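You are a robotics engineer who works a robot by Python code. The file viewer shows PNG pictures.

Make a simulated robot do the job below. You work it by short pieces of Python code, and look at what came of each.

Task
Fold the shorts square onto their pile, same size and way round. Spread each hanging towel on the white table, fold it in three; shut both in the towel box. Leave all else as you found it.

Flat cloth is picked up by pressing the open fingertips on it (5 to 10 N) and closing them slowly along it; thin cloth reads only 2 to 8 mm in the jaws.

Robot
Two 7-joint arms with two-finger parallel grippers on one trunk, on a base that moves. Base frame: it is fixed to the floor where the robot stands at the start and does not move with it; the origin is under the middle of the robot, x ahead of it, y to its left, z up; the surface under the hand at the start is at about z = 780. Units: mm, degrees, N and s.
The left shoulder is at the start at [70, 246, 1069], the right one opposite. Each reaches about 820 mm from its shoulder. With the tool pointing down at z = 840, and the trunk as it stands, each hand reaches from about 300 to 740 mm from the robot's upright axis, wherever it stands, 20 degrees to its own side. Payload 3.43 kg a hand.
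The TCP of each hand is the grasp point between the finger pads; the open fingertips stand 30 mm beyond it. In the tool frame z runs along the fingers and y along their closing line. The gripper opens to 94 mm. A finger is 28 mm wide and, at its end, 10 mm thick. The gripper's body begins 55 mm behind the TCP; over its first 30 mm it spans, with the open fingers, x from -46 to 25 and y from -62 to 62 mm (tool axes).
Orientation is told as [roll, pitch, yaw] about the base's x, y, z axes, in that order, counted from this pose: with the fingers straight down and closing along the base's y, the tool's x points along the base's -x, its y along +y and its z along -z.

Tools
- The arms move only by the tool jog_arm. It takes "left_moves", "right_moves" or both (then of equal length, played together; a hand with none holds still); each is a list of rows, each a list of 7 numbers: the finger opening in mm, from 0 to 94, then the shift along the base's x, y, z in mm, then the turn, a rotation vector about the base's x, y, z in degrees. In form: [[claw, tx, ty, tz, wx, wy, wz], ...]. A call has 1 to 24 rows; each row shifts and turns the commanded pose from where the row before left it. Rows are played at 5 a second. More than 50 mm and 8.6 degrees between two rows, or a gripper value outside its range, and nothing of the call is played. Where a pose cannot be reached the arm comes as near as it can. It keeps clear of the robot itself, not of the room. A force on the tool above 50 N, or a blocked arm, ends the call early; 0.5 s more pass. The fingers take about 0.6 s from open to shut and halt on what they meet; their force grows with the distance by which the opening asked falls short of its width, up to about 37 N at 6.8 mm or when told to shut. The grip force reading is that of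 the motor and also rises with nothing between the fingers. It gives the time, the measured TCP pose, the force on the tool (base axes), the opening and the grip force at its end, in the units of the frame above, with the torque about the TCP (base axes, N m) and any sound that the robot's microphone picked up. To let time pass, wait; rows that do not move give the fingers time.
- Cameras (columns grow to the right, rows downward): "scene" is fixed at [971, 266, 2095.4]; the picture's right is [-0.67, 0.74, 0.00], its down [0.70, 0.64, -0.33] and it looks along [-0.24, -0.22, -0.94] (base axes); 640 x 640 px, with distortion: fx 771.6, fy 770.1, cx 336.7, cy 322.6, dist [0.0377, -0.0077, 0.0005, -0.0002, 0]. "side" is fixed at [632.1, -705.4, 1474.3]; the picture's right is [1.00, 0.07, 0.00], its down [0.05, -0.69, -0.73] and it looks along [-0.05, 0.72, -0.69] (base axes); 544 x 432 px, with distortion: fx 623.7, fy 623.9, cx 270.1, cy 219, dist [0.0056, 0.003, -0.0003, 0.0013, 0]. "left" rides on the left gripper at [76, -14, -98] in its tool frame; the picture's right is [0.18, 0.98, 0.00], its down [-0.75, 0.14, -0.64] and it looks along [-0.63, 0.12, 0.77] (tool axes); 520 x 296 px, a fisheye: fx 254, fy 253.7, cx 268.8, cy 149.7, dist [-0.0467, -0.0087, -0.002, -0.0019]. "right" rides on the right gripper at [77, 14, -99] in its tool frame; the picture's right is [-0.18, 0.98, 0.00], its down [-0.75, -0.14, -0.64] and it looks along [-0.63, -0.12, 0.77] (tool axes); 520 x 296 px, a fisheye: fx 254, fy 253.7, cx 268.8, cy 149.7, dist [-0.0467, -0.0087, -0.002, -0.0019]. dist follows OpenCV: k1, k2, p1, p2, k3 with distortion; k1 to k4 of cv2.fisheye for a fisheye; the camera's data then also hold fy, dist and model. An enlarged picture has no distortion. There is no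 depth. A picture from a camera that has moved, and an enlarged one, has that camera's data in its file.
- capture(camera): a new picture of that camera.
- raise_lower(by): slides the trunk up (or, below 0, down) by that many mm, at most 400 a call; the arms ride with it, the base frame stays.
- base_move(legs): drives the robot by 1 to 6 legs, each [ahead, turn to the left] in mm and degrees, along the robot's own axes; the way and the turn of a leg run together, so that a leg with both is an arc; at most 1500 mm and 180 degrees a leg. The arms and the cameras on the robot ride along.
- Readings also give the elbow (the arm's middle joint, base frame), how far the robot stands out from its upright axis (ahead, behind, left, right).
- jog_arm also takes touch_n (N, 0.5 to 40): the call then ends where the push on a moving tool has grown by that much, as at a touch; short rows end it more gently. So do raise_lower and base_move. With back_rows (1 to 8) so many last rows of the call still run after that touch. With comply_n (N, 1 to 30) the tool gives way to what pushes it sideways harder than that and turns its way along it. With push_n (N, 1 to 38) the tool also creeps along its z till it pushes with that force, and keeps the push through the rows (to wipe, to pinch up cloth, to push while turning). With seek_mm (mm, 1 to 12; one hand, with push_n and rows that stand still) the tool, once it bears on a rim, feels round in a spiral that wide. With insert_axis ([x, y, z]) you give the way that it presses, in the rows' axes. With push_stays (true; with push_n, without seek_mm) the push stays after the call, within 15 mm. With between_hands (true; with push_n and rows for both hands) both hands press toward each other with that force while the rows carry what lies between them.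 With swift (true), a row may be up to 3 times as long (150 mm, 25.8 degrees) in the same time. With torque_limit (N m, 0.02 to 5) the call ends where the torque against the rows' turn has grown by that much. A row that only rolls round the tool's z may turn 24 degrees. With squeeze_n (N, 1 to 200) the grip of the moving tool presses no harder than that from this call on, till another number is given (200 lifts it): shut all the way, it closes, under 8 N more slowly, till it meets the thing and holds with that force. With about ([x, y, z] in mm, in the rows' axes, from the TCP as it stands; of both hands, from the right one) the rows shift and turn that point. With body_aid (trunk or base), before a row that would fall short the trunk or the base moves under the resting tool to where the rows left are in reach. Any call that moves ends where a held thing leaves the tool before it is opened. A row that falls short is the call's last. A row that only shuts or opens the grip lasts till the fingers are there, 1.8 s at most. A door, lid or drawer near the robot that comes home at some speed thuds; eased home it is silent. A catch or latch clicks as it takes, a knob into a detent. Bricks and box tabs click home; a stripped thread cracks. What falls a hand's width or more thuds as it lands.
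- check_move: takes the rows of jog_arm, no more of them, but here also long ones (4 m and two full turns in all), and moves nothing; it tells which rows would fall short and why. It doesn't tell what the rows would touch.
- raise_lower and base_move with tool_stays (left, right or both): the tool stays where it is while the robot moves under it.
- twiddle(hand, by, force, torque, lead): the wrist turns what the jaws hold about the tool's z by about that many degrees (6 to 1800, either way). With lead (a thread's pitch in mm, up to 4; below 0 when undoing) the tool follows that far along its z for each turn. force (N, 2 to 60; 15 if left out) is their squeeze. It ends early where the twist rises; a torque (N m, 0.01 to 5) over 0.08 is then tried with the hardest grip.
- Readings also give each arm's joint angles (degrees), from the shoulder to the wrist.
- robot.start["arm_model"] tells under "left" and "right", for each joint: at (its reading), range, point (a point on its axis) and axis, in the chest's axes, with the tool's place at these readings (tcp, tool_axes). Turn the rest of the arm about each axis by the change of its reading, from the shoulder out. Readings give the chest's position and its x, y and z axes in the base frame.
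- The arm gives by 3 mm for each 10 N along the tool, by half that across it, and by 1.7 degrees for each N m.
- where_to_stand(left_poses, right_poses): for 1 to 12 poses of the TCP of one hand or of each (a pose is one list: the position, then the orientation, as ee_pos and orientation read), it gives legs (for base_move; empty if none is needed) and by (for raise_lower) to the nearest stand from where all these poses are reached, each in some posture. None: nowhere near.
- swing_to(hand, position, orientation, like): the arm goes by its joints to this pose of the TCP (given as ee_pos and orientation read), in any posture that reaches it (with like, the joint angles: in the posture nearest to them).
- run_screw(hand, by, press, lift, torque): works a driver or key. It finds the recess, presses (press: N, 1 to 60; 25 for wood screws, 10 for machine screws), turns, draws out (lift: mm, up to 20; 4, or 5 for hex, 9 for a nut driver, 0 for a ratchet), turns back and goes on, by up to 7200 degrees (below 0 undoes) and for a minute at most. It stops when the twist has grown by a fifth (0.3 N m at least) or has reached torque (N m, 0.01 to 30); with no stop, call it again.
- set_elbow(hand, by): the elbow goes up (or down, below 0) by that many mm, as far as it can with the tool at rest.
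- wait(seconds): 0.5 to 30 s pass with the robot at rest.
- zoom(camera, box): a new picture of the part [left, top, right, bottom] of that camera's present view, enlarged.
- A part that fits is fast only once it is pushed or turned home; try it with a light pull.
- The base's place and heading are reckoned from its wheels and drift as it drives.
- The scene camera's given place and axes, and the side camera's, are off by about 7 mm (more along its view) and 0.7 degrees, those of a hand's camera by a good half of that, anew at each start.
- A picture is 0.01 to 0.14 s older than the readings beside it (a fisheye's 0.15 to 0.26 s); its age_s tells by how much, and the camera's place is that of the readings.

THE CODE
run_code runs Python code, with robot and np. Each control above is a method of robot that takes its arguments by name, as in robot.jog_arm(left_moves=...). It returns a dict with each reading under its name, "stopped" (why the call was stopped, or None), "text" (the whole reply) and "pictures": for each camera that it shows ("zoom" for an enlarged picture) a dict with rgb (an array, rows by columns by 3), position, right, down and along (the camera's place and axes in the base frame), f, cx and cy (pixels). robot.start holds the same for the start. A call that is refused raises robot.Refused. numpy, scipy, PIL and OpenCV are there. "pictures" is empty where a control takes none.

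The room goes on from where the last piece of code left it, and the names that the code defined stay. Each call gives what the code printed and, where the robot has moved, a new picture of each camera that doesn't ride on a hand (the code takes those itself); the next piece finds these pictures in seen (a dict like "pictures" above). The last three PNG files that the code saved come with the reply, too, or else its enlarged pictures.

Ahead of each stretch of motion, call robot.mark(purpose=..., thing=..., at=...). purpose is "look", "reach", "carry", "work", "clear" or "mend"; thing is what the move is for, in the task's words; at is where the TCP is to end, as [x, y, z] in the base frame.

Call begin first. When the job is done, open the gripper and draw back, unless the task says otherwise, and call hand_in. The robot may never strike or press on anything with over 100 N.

Request:
begin()

```text
The code runs in /workdir/runs/start0.
clock: 0.0
left_ee_pos: [485.1, 94.9, 926.2]
left_orientation: [-0.1, 0.0, 0.1]
left_ft_force: [0.0, 0.0, 0.0]
left_torque: [0.0, 0.0, 0.0]
left_width: 94.0
left_grasp_force: 0.0
left_joint angles: [149.4, -1.0, 23.8, 101.0, 1.9, -59.7, 46.3]
left_elbow: [241.0, 229.0, 1304.1]
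right_ee_pos: [408.8, -355.6, 1022.2]
right_orientation: [0.0, 0.0, 0.0]
right_ft_force: [0.0, 0.0, 0.0]
right_torque: [0.0, 0.0, 0.0]
right_width: 94.0
right_grasp_force: 0.1
right_joint angles: [169.6, -13.8, -26.7, 115.8, 39.5, -73.1, -13.8]
right_elbow: [147.0, -190.0, 1344.0]
trunk travel left (down, up): [-649.0, 191.0]
robot x, y, heading: [-0.4, -1.7, 0.2]
stands out: [540.0, 270.0, 310.0, 420.0]
chest position: [0.1, -0.1, 1068.7]
chest axes: [[1.0, 0.0, -0.0001], [0.0, 1.0, 0.0001], [0.0001, -0.0001, 1.0]]
at 0 s; pictures: scene, side
```

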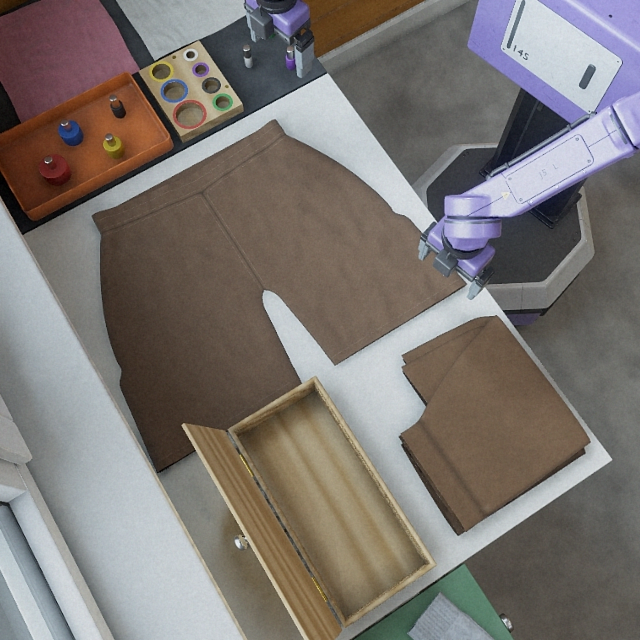

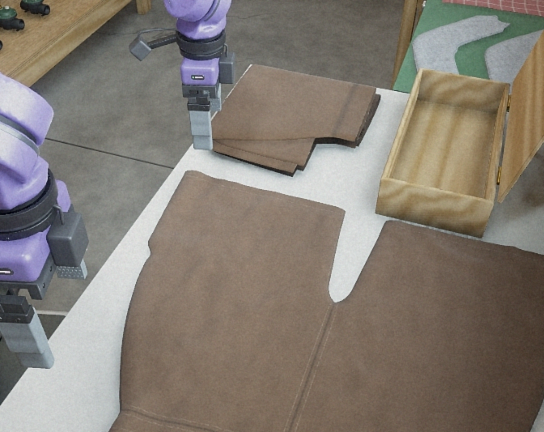

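```python
from PIL import Image
import cv2, json
print(robot.start.keys())
print(robot.start['arm_model'])
pics={}
for c in ['scene','side','left','right']:
    r=robot.capture(camera=c)
    p=r['pictures'][c]; pics[c]=p
    print(c,{k:(v if k!='rgb' else v.shape) for k,v in p.items()})
Image.fromarray(pics['left']['rgb']).resize((1040,592),Image.LANCZOS).save('l.png')
Image.fromarray(pics['right']['rgb']).resize((1040,592),Image.LANCZOS).save('r.png')
Image.fromarray(pics['scene']['rgb']).resize((1280,1280),Image.LANCZOS).save('s.png')
```

```text
dict_keys(['stopped', 'text', 'clock', 'left_ee_pos', 'left_orientation', 'left_ft_force', 'left_torque', 'left_width', 'left_grasp_force', 'left_joint angles', 'left_elbow', 'right_ee_pos', 'right_orientation', 'right_ft_force', 'right_torque', 'right_width', 'right_grasp_force', 'right_joint angles', 'right_elbow', 'trunk travel left (down, up)', 'robot x, y, heading', 'stands out', 'chest position', 'chest axes', 'pictures', 'arm_model'])
{'left': {'at': [149.36, -0.98, 23.78, 100.96, 1.86, -59.75, 46.32], 'range': [[-66.0, 170.0], [-23.0, 147.0], [-147.0, 147.0], [2.0, 144.0], [-164.0, 164.0], [-164.0, 164.0], [-172.0, 172.0]], 'point': [[69.9, 177.1, 0.1], [69.9, 246.3, 0.1], [114.1, 244.9, 74.8], [240.6, 229.5, 235.1], [331.9, 184.7, 190.4], [484.9, 95.4, 47.7], [484.9, 95.3, -7.3]], 'axis': [[0.0, -1.0, 0.0001], [-0.8604, 0.0, 0.5096], [-0.5095, 0.017, -0.8603], [0.3549, 0.9149, -0.1921], [-0.6726, 0.3926, 0.6272], [-0.6254, -0.5981, 0.5012], [0.0, 0.0017, 1.0]], 'slides': [False, False, False, False, False, False, False], 'tcp': [484.9, 95.0, -142.3], 'tool_axes': [[-1.0, -0.0014, 0.0], [-0.0014, 1.0, -0.0017], [0.0, -0.0017, -1.0]]}, 'right': {'at': [169.62, -13.76, -26.65, 115.84, 39.51, -73.13, -13.76], 'range': [[-66.0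, 170.0], [-23.0, 147.0], [-147.0, 147.0], [2.0, 144.0], [-164.0, 164.0], [-164.0, 164.0], [-172.0, 172.0]], 'point': [[69.9, -177.0, 0.1], [69.9, -246.2, 0.1], [85.1, -225.6, 83.1], [147.1, -190.3, 275.1], [241.8, -242.6, 249.9], [408.4, -355.4, 143.7], [408.4, -355.4, 88.7]], 'axis': [[0.0, -1.0, 0.0001], [0.9837, 0.0, -0.18], [0.1748, 0.2378, 0.9554], [0.403, 0.8681, -0.2898], [0.7323, -0.4958, -0.4667], [-0.2053, -0.8413, -0.5001], [0.0011, -0.0004, -1.0]], 'slides': [False, False, False, False, False, False, False], 'tcp': [408.6, -355.5, -46.3], 'tool_axes': [[-1.0, 0.0, -0.0011], [0.0, 1.0, -0.0004], [0.0011, -0.0004, -1.0]]}}
scene {'position': array([ 971. ,  266. , 2095.4]), 'right': array([-0.6732,  0.7395,  0.    ]), 'down': array([ 0.6985,  0.6358, -0.3284]), 'along': array([-0.2429, -0.2211, -0.9445]), 'f': 771.6, 'cx': 336.7, 'cy': 322.6, 'fy': 770.1, 'dist': array([ 0.0377, -0.0077,  0.0005, -0.0002,  0.    ]), 'model': 'radial', 'age_s': 0.119, 'rgb': (640, 640, 3)}
side {'position': array([ 632.1, -705.4, 1474.3]), 'right': array([0.9975, 0.0705, 0.    ]), 'down': array([ 0.0484, -0.6857, -0.7263]), 'along': array([-0.0512,  0.7244, -0.6874]), 'f': 623.7, 'cx': 270.1, 'cy': 219.0, 'fy': 623.9, 'dist': array([ 0.0056,  0.003 , -0.0003,  0.0013,  0.    ]), 'model': 'radial', 'age_s': 0.058, 'rgb': (432, 544, 3)}
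left {'position': array([ 408.6,   80.7, 1023.6]), 'right': array([-0.1855,  0.9826, -0.001 ]), 'down': array([0.7523, 0.1426, 0.6432]), 'along': array([ 0.6321,  0.1186, -0.7657]), 'f': 254.0, 'cx': 268.8, 'cy': 149.7, 'fy': 253.7, 'dist': array([-0.0467, -0.0087, -0.002 , -0.0019]), 'model': 'fisheye', 'age_s': 0.206, 'rgb': (296, 520, 3)}
right {'position': array([ 331.8, -340.7, 1122.5]), 'right': array([0.184 , 0.9829, 0.0014]), 'down': array([ 0.7517, -0.1417,  0.644 ]), 'along': array([ 0.6332, -0.1175, -0.765 ]), 'f': 254.0, 'cx': 268.8, 'cy': 149.7, 'fy': 253.7, 'dist': array([-0.0467, -0.0087, -0.002 , -0.0019]), 'model': 'fisheye', 'age_s': 0.228, 'rgb': (296, 520, 3)}
at 0 s; pictures: l.png, r.png, s.png
```

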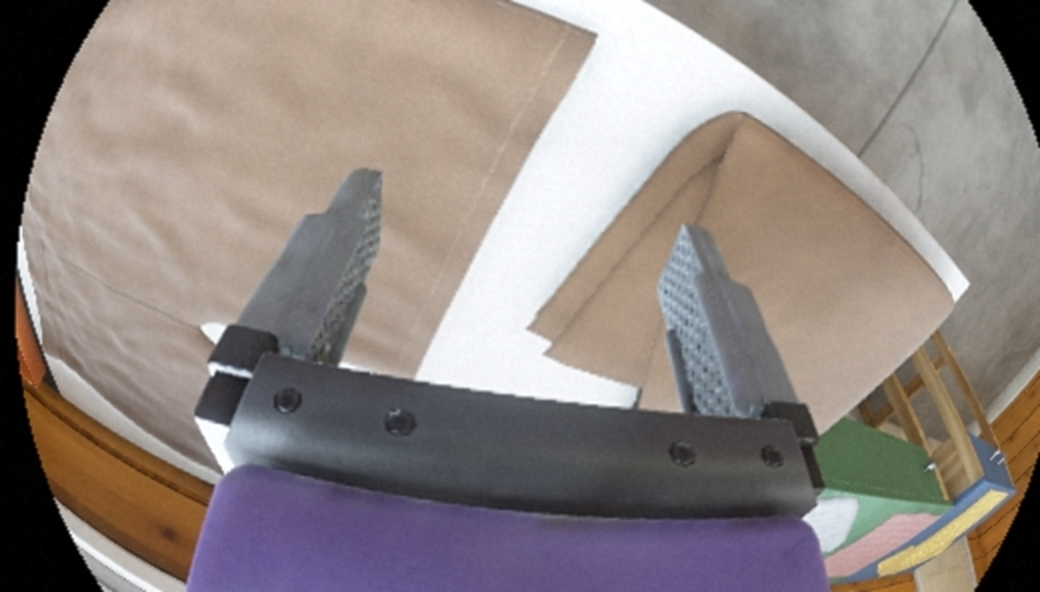

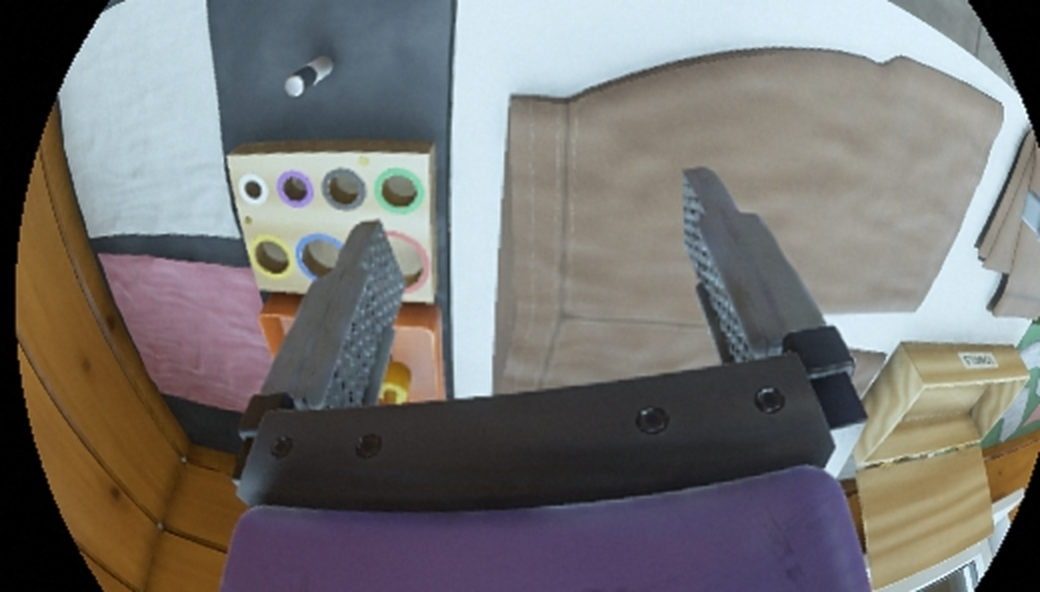

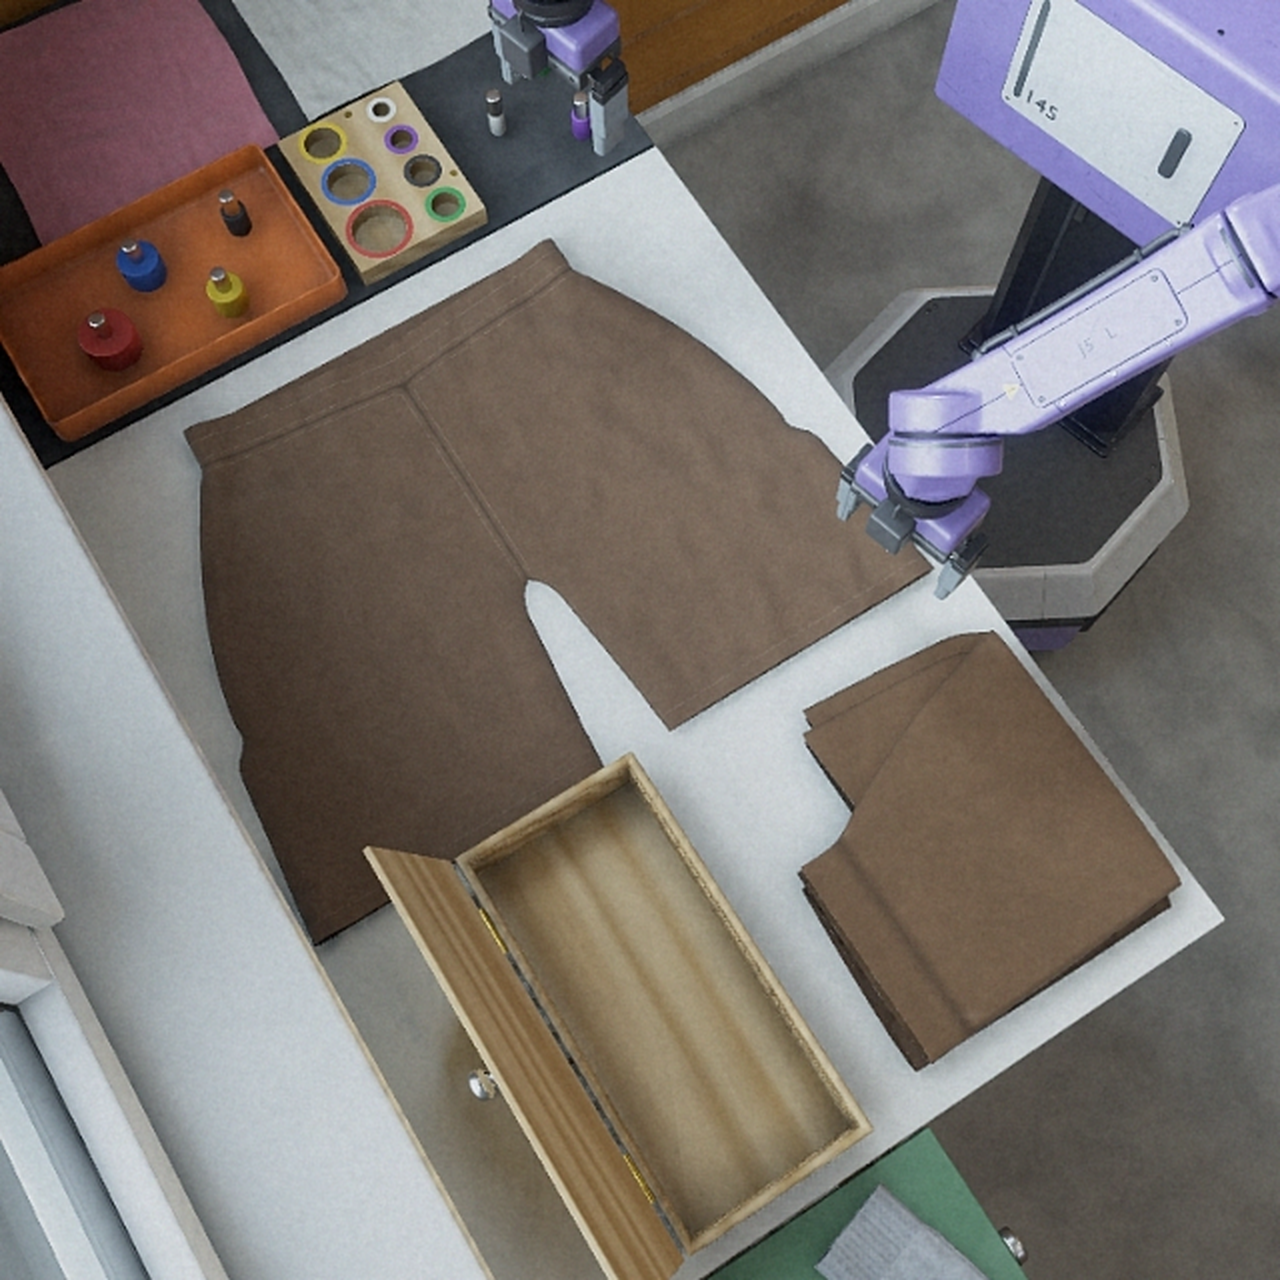

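```python
def ray(p,uv):
    uv=np.array(uv,float).reshape(-1,1,2)
    K=np.array([[p['f'],0,p['cx']],[0,p.get('fy',p['f']),p['cy']],[0,0,1]])
    if p.get('model')=='fisheye':
        n=cv2.fisheye.undistortPoints(uv,K,np.array(p['dist'],float))
    elif 'dist' in p and p['dist'] is not None:
        n=cv2.undistortPoints(uv,K,np.array(p['dist'],float))
    else:
        n=(uv-[p['cx'],p['cy']])/[K[0,0],K[1,1]]
    n=n.reshape(-1,2)
    d=n[:,:1]*np.array(p['right'])+n[:,1:]*np.array(p['down'])+np.array(p['along'])
    return d/np.linalg.norm(d,axis=1,keepdims=True)
def hit(p,uv,z):
    d=ray(p,uv); o=np.array(p['position'])
    return (o+d*((z-o[2])/d[:,2:3])).squeeze()
def proj(p,P):
    P=np.array(P,float).reshape(-1,3)-np.array(p['position'])
    c=np.stack([P@np.array(p['right']),P@np.array(p['down']),P@np.array(p['along'])],1)
    f=p['f'];fy=p.get('fy',f)
    if p.get('model')=='fisheye':
        r=np.hypot(c[:,0],c[:,1]); th=np.arctan2(r,c[:,2]); k=p['dist']
        td=th*(1+k[0]*th**2+k[1]*th**4+k[2]*th**6+k[3]*th**8)
        td=np.where(th>1.45,50,td)
        x=c[:,0]/np.maximum(r,1e-9)*td; y=c[:,1]/np.maximum(r,1e-9)*td
    else:
        x=c[:,0]/c[:,2]; y=c[:,1]/c[:,2]
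        if 'dist' in p and p['dist'] is not None:
            k1,k2,p1,p2,k3=p['dist']; r2=x*x+y*y; g=1+k1*r2+k2*r2**2+k3*r2**3
            x,y=x*g+2*p1*x*y+p2*(r2+2*x*x), y*g+p1*(r2+2*y*y)+2*p2*x*y
    return np.stack([f*x+p['cx'],fy*y+p['cy']],1).squeeze()
def tri(ps,uvs):
    A=np.zeros((3,3));b=np.zeros(3);L=[]
    for p,uv in zip(ps,uvs):
        d=ray(p,uv)[0];o=np.array(p['position']);M=np.eye(3)-np.outer(d,d);A+=M;b+=M@o;L.append((M,o))
    X=np.linalg.solve(A,b)
    return X.round(1),[round(float(np.linalg.norm(M@(X-o))),1) for M,o in L]
def ortho(p,z,xr=(250,1150),yr=(-550,650),s=1.0,name=None,grid=50):
    # picture: up = +x, left = +y
    xs=np.arange(xr[1],xr[0],-1/s); ys=np.arange(yr[1],yr[0],-1/s)
    Y,X=np.meshgrid(ys,xs)
    uv=proj(p,np.stack([X.ravel(),Y.ravel(),np.full(X.size,z)],1)).reshape(X.shape+(2,)).astype(np.float32)
    im=cv2.remap(p['rgb'],uv[...,0],uv[...,1],cv2.INTER_CUBIC)
    if grid:
        ov=im.copy()
        for x in range(int(np.ceil(xr[0]/grid))*grid,int(xr[1]),grid):
            r=int(round((xr[1]-x)*s)); cv2.line(ov,(0,r),(im.shape[1],r),(0,255,255),1)
        for y in range(int(np.ceil(yr[0]/grid))*grid,int(yr[1]),grid):
            c=int(round((yr[1]-y)*s)); cv2.line(ov,(c,0),(c,im.shape[0]),(0,255,255),1)
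        im=cv2.addWeighted(ov,0.25,im,0.75,0)
        for x in range(int(np.ceil(xr[0]/grid))*grid,int(xr[1]),grid):
            r=int(round((xr[1]-x)*s)); cv2.putText(im,str(x),(2,r-2),0,0.4,(255,0,0),1)
        for y in range(int(np.ceil(yr[0]/grid))*grid,int(yr[1]),grid):
            c=int(round((yr[1]-y)*s)); cv2.putText(im,str(y),(c+2,12),0,0.4,(255,0,0),1)
    if name: Image.fromarray(im).save(name)
    return im
ortho(pics['scene'],780,name='o1.png')
ortho(pics['side'],780,name='o2.png')
z=robot.zoom(camera='side',box=[364,0,544,143])['pictures']['zoom']
print({k:(v if k!='rgb' else v.shape) for k,v in z.items()})
Image.fromarray(z['rgb']).save('z.png')
```

```text
{'position': array([ 632.1, -705.4, 1474.3]), 'right': array([0.9975, 0.0705, 0.    ]), 'down': array([ 0.0484, -0.6857, -0.7263]), 'along': array([-0.0512,  0.7244, -0.6874]), 'f': 1891.1, 'cx': -284.0, 'cy': 663.7, 'age_s': 0.058, 'rgb': (435, 544, 3)}
at 0 s; pictures: o1.png, o2.png, z.png
```

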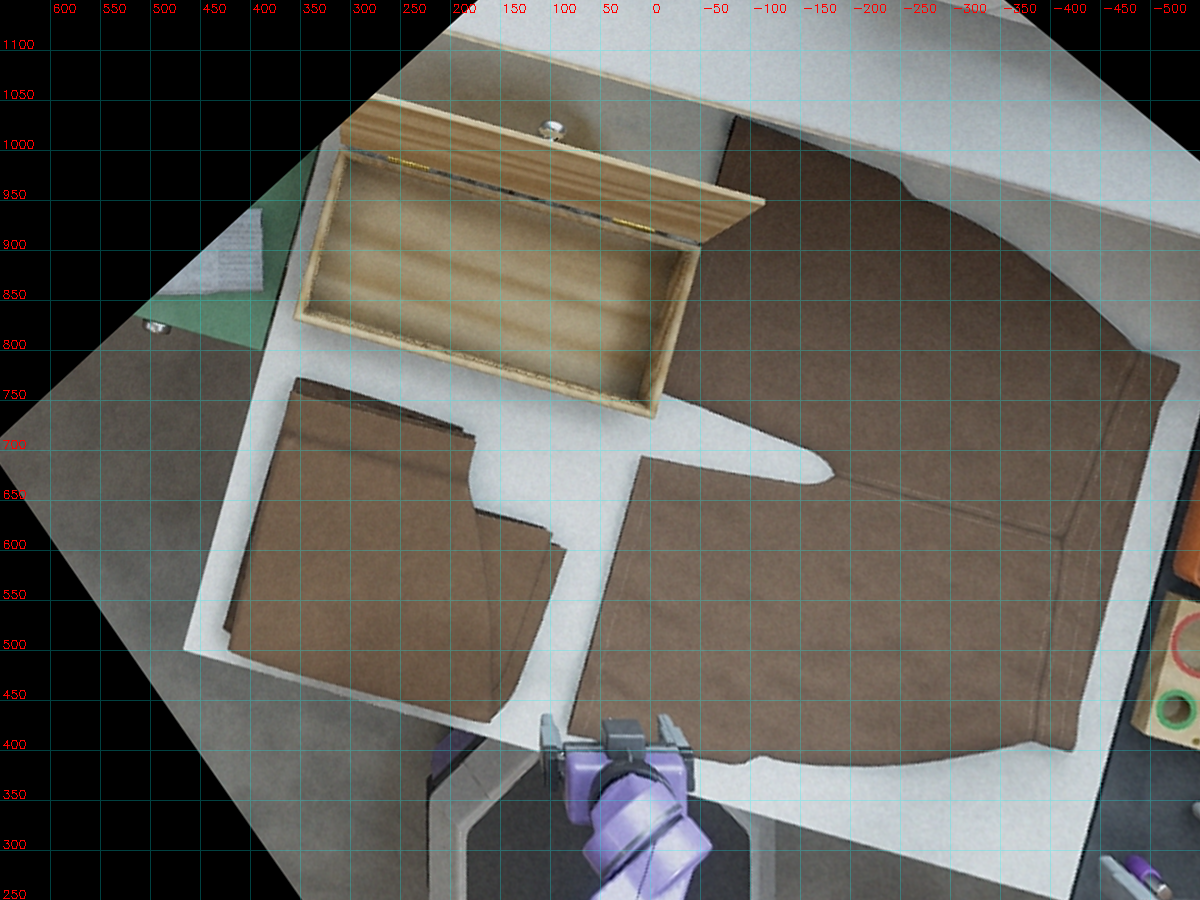

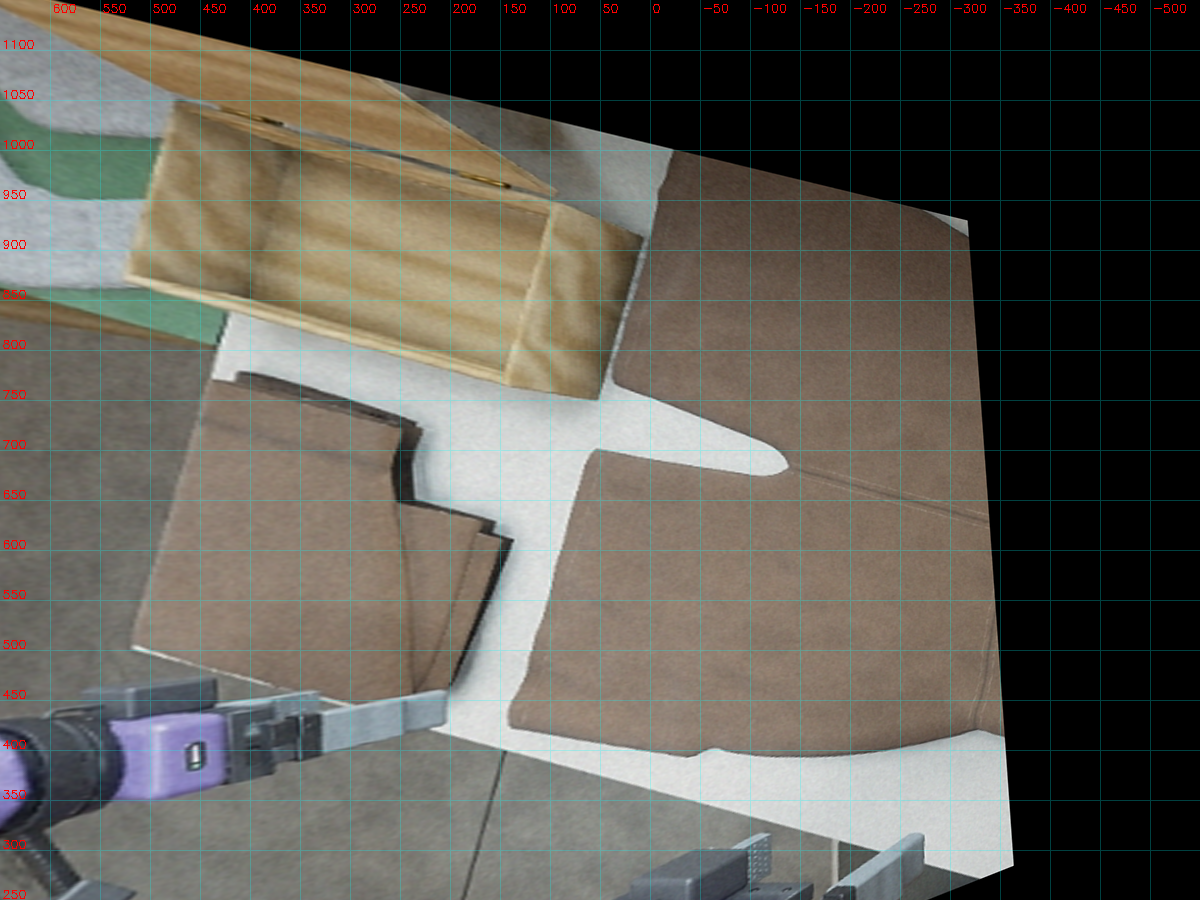

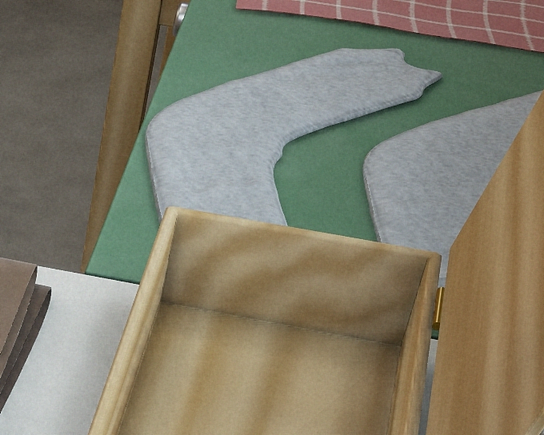

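```python
ortho(pics['left'],780,name='o1.png')
ortho(pics['right'],780,name='o2.png')
z=robot.zoom(camera='left',box=[390,150,520,296])['pictures']['zoom']
print({k:(v if k!='rgb' else v.shape) for k,v in z.items()})
Image.fromarray(z['rgb']).resize((z['rgb'].shape[1]*2,z['rgb'].shape[0]*2),Image.LANCZOS).save('z.png')
```

```text
{'position': array([ 408.6,   80.7, 1023.6]), 'right': array([-0.1855,  0.9826, -0.001 ]), 'down': array([0.7523, 0.1426, 0.6432]), 'along': array([ 0.6321,  0.1186, -0.7657]), 'f': 242.6, 'cx': -0.4, 'cy': -0.4, 'age_s': 0.206, 'rgb': (520, 520, 3)}
at 0 s; pictures: o1.png, o2.png, z.png
```

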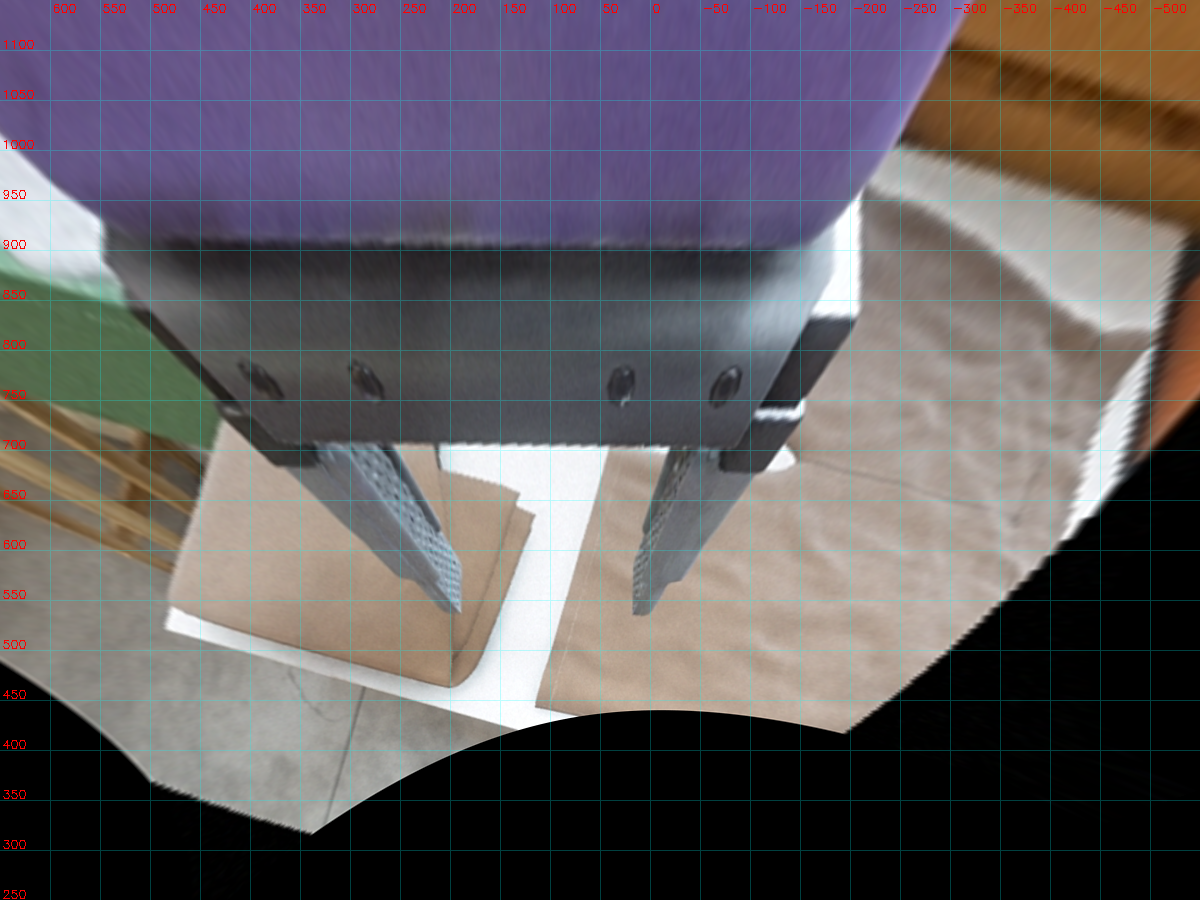

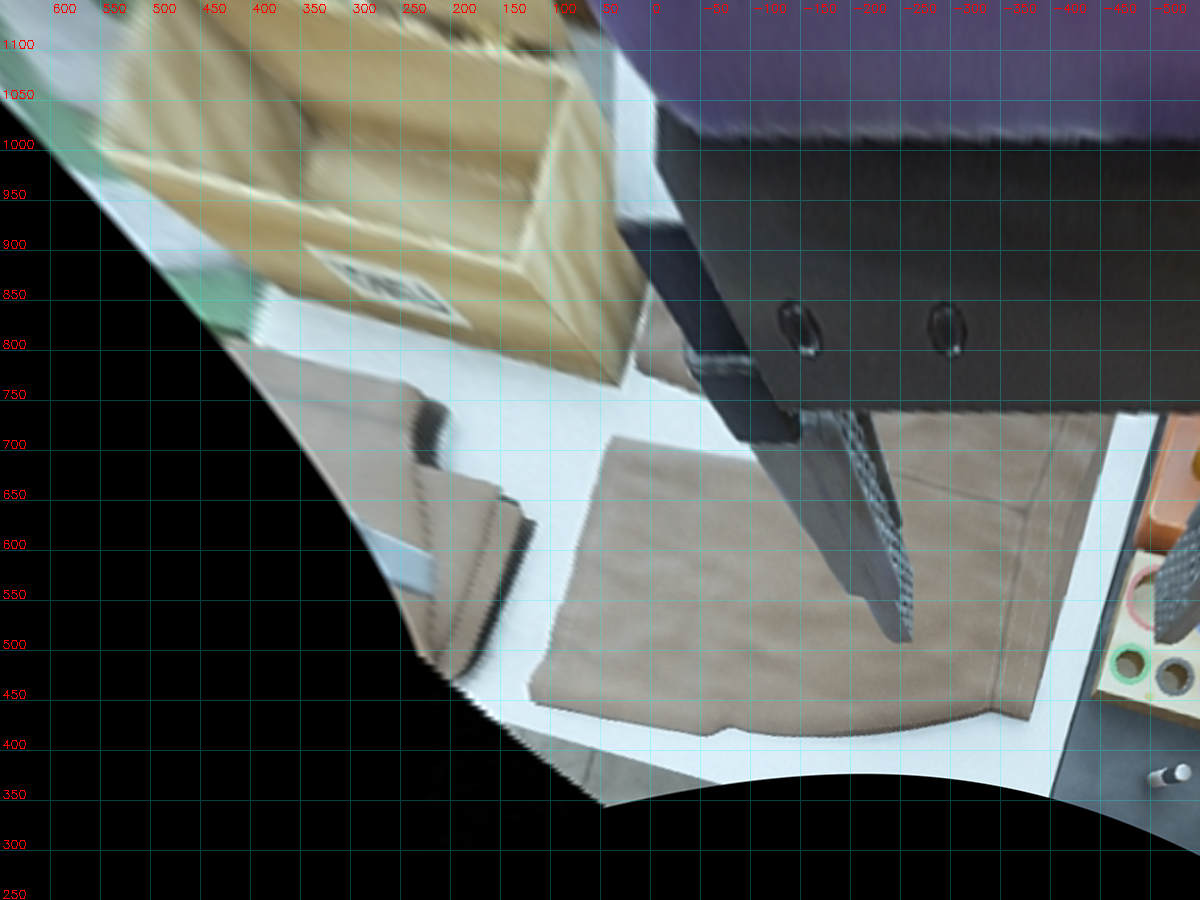

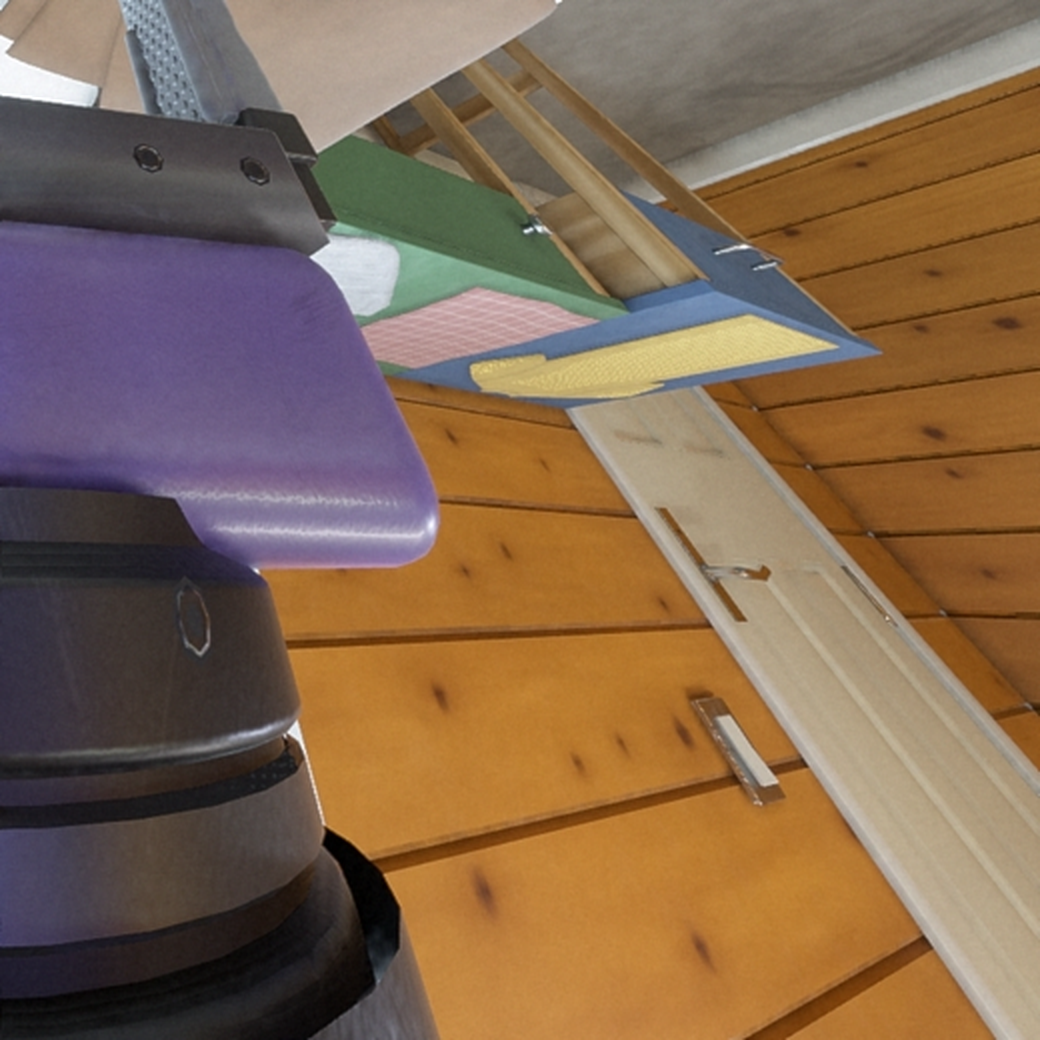

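```python
def zm(cam,box):
    return robot.zoom(camera=cam,box=[int(b) for b in box])['pictures']['zoom']
ims=[]
for cam in ['left','right']:
    row=[]
    for box in [[0,0,260,148],[260,0,520,148],[0,148,260,296],[260,148,520,296]]:
        z=zm(cam,box); print(cam,box,z['f'],z['cx'],z['cy'],z['rgb'].shape)
        im=np.zeros((520,520,3),np.uint8); h,w=z['rgb'].shape[:2]; im[:h,:w]=z['rgb']; row.append(im)
    Image.fromarray(np.vstack([np.hstack(row[:2]),np.hstack(row[2:])])).save(cam+'_q.png')
z=zm('side',[0,0,200,160]); Image.fromarray(z['rgb']).save('z.png')
```

```text
left [0, 0, 260, 148] 243.2 521.5 521.5 (520, 520, 3)
left [260, 0, 520, 148] 238.0 9.4 510.3 (520, 520, 3)
left [0, 148, 260, 296] 187.6 402.2 117.5 (520, 520, 3)
left [260, 148, 520, 296] 238.0 9.4 9.4 (520, 520, 3)
right [0, 0, 260, 148] 243.2 521.5 521.5 (520, 520, 3)
right [260, 0, 520, 148] 238.0 9.4 510.3 (520, 520, 3)
right [0, 148, 260, 296] 187.6 402.2 117.5 (520, 520, 3)
right [260, 148, 520, 296] 238.0 9.4 9.4 (520, 520, 3)
at 0 s; pictures: left_q.png, right_q.png, z.png
```

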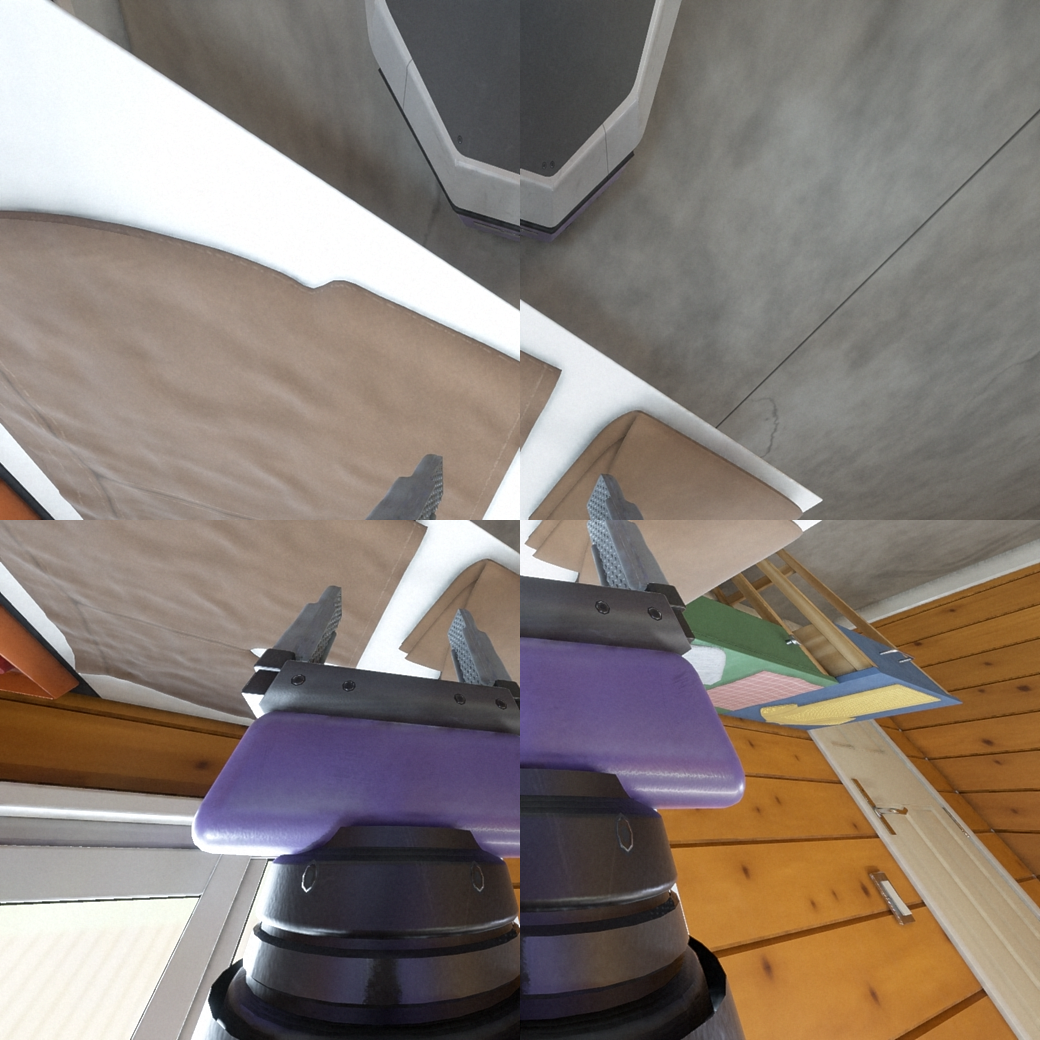

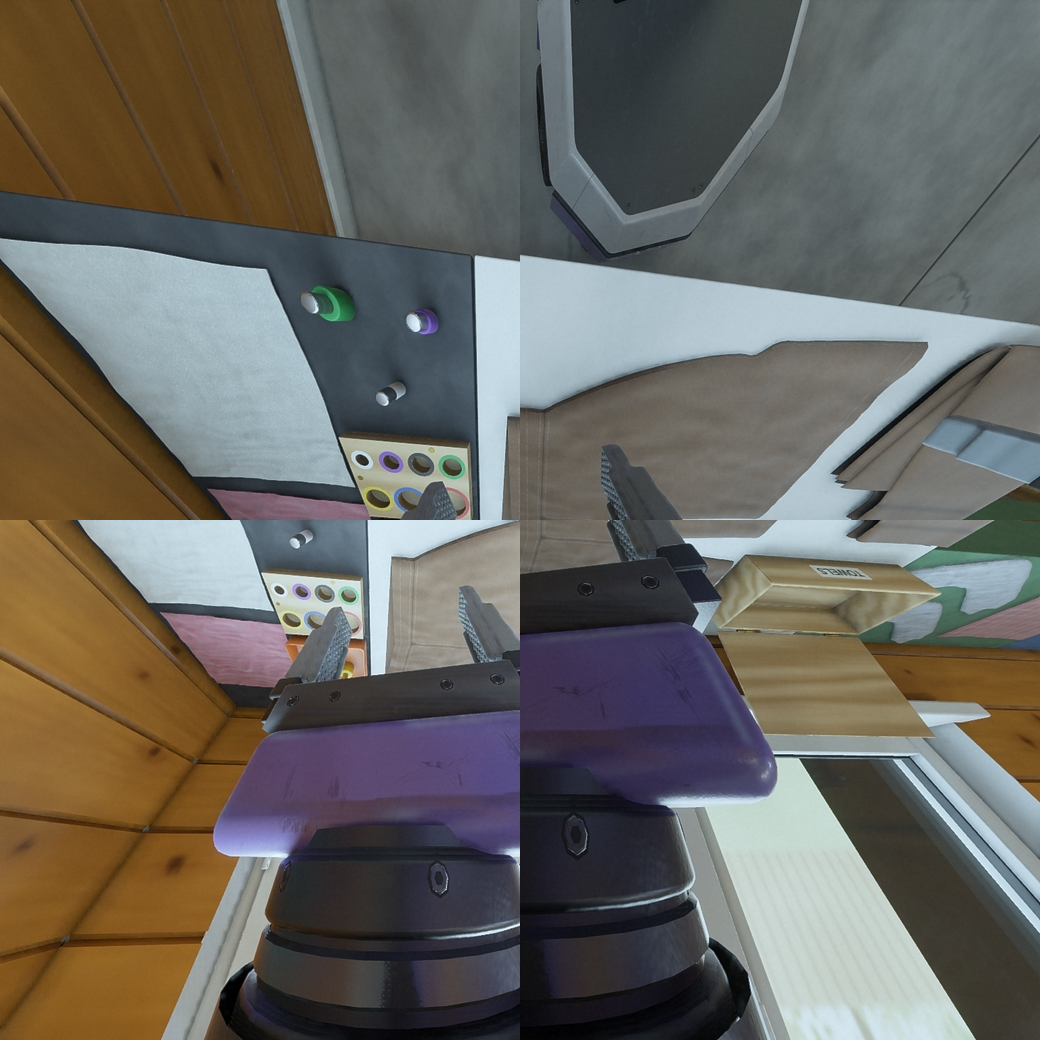

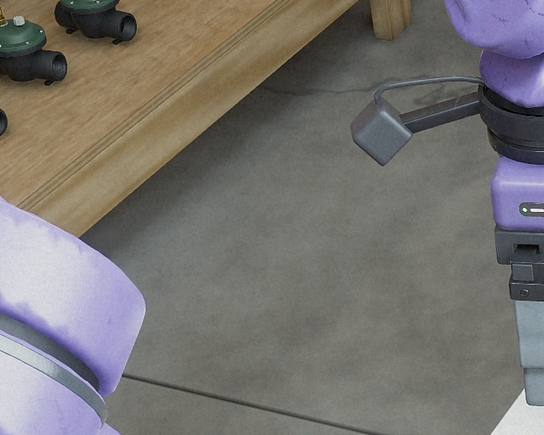

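```python
TH=np.radians(-15.7)
U=np.array([np.cos(TH),np.sin(TH),0]);V=np.array([-np.sin(TH),np.cos(TH),0]);Z=np.array([0,0,1.])
def B(u,v,z=0): return u*U+v*V+z*Z
def T(P):
    P=np.array(P,float); return np.stack([P@U,P@V,P@Z],-1)
CORR={}
def fix(p,cam):
    if cam in CORR:
        R,t=CORR[cam]; p=dict(p)
        for k in ['right','down','along']: p[k]=R@np.array(p[k])
        p['position']=np.array(p['position'])+t
    return p
def tiles(cam,box=None,n=3,m=None):
    W,H={'scene':(640,640),'side':(544,432),'left':(520,296),'right':(520,296)}[cam]
    box=box or [0,0,W,H]; m=m or n; out=[]
    for i in range(n):
        for j in range(m):
            w=(box[2]-box[0])/n;h=(box[3]-box[1])/m
            out.append(zm(cam,[max(0,box[0]+i*w-4),max(0,box[1]+j*h-4),min(W,box[0]+(i+1)*w+4),min(H,box[1]+(j+1)*h+4)]))
    return out
def mosaic(ps,z,ur=(250,1100),vr=(-400,650),s=1.2,name=None,grid=50,cam=None,gain=1.0,marks=None):
    if isinstance(ps,dict): ps=[ps]
    us=ur[1]-np.arange(int((ur[1]-ur[0])*s))/s; vs=vr[1]-np.arange(int((vr[1]-vr[0])*s))/s
    Vv,Uu=np.meshgrid(vs,us)
    P=Uu.reshape(-1,1)*U+Vv.reshape(-1,1)*V+z*Z
    im=np.zeros(Uu.shape+(3,),np.uint8);best=np.zeros(Uu.shape)
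    for p in ps:
        if cam: p=fix(p,cam)
        uv=proj(p,P).reshape(Uu.shape+(2,)).astype(np.float32)
        h,w=p['rgb'].shape[:2]
        d=np.minimum(np.minimum(uv[...,0],w-1-uv[...,0]),np.minimum(uv[...,1],h-1-uv[...,1]))
        d[((P-p['position'])@p['along']).reshape(Uu.shape)<=0]=-1
        t=cv2.remap(p['rgb'],uv[...,0],uv[...,1],cv2.INTER_CUBIC)
        k=d>best; im[k]=t[k]; best[k]=d[k]
    if gain!=1: im=np.clip(im*float(gain),0,255).astype(np.uint8)
    if grid:
        ov=im.copy()
        gu=range(int(np.ceil(ur[0]/grid))*grid,int(ur[1]),grid); gv=range(int(np.ceil(vr[0]/grid))*grid,int(vr[1]),grid)
        for x in gu:
            r=int(round((ur[1]-x)*s)); cv2.line(ov,(0,r),(im.shape[1],r),(0,255,255),1)
        for y in gv:
            c=int(round((vr[1]-y)*s)); cv2.line(ov,(c,0),(c,im.shape[0]),(0,255,255),1)
        im=cv2.addWeighted(ov,0.22,im,0.78,0)
        for x in gu:
            r=int(round((ur[1]-x)*s)); cv2.putText(im,str(x),(2,r-2),0,0.4,(255,0,0),1)
        for y in gv:
            c=int(round((vr[1]-y)*s)); cv2.putText(im,str(y),(c+2,12),0,0.4,(255,0,0),1)
    if marks is not None:
        for m_ in marks:
            pts=np.array([[(vr[1]-q[1])*s,(ur[1]-q[0])*s] for q in m_]).round().astype(np.int32)
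            if len(pts)==1: cv2.circle(im,tuple(int(a) for a in pts[0]),4,(255,0,255),1)
            else: cv2.polylines(im,[pts],True,(255,0,255),1)
    if name: Image.fromarray(im).save(name)
    return im
T0={'scene':tiles('scene',n=4),'side':tiles('side',n=3),'left':tiles('left',n=4,m=2),'right':tiles('right',n=4,m=2)}
_=mosaic(T0['scene'],780,name='o1.png',gain=1.2)
_=mosaic(T0['side'],780,name='o2.png')
_=mosaic(T0['right'],780,name='o3.png')
```

```text
at 0 s; pictures: o1.png, o2.png, o3.png
```

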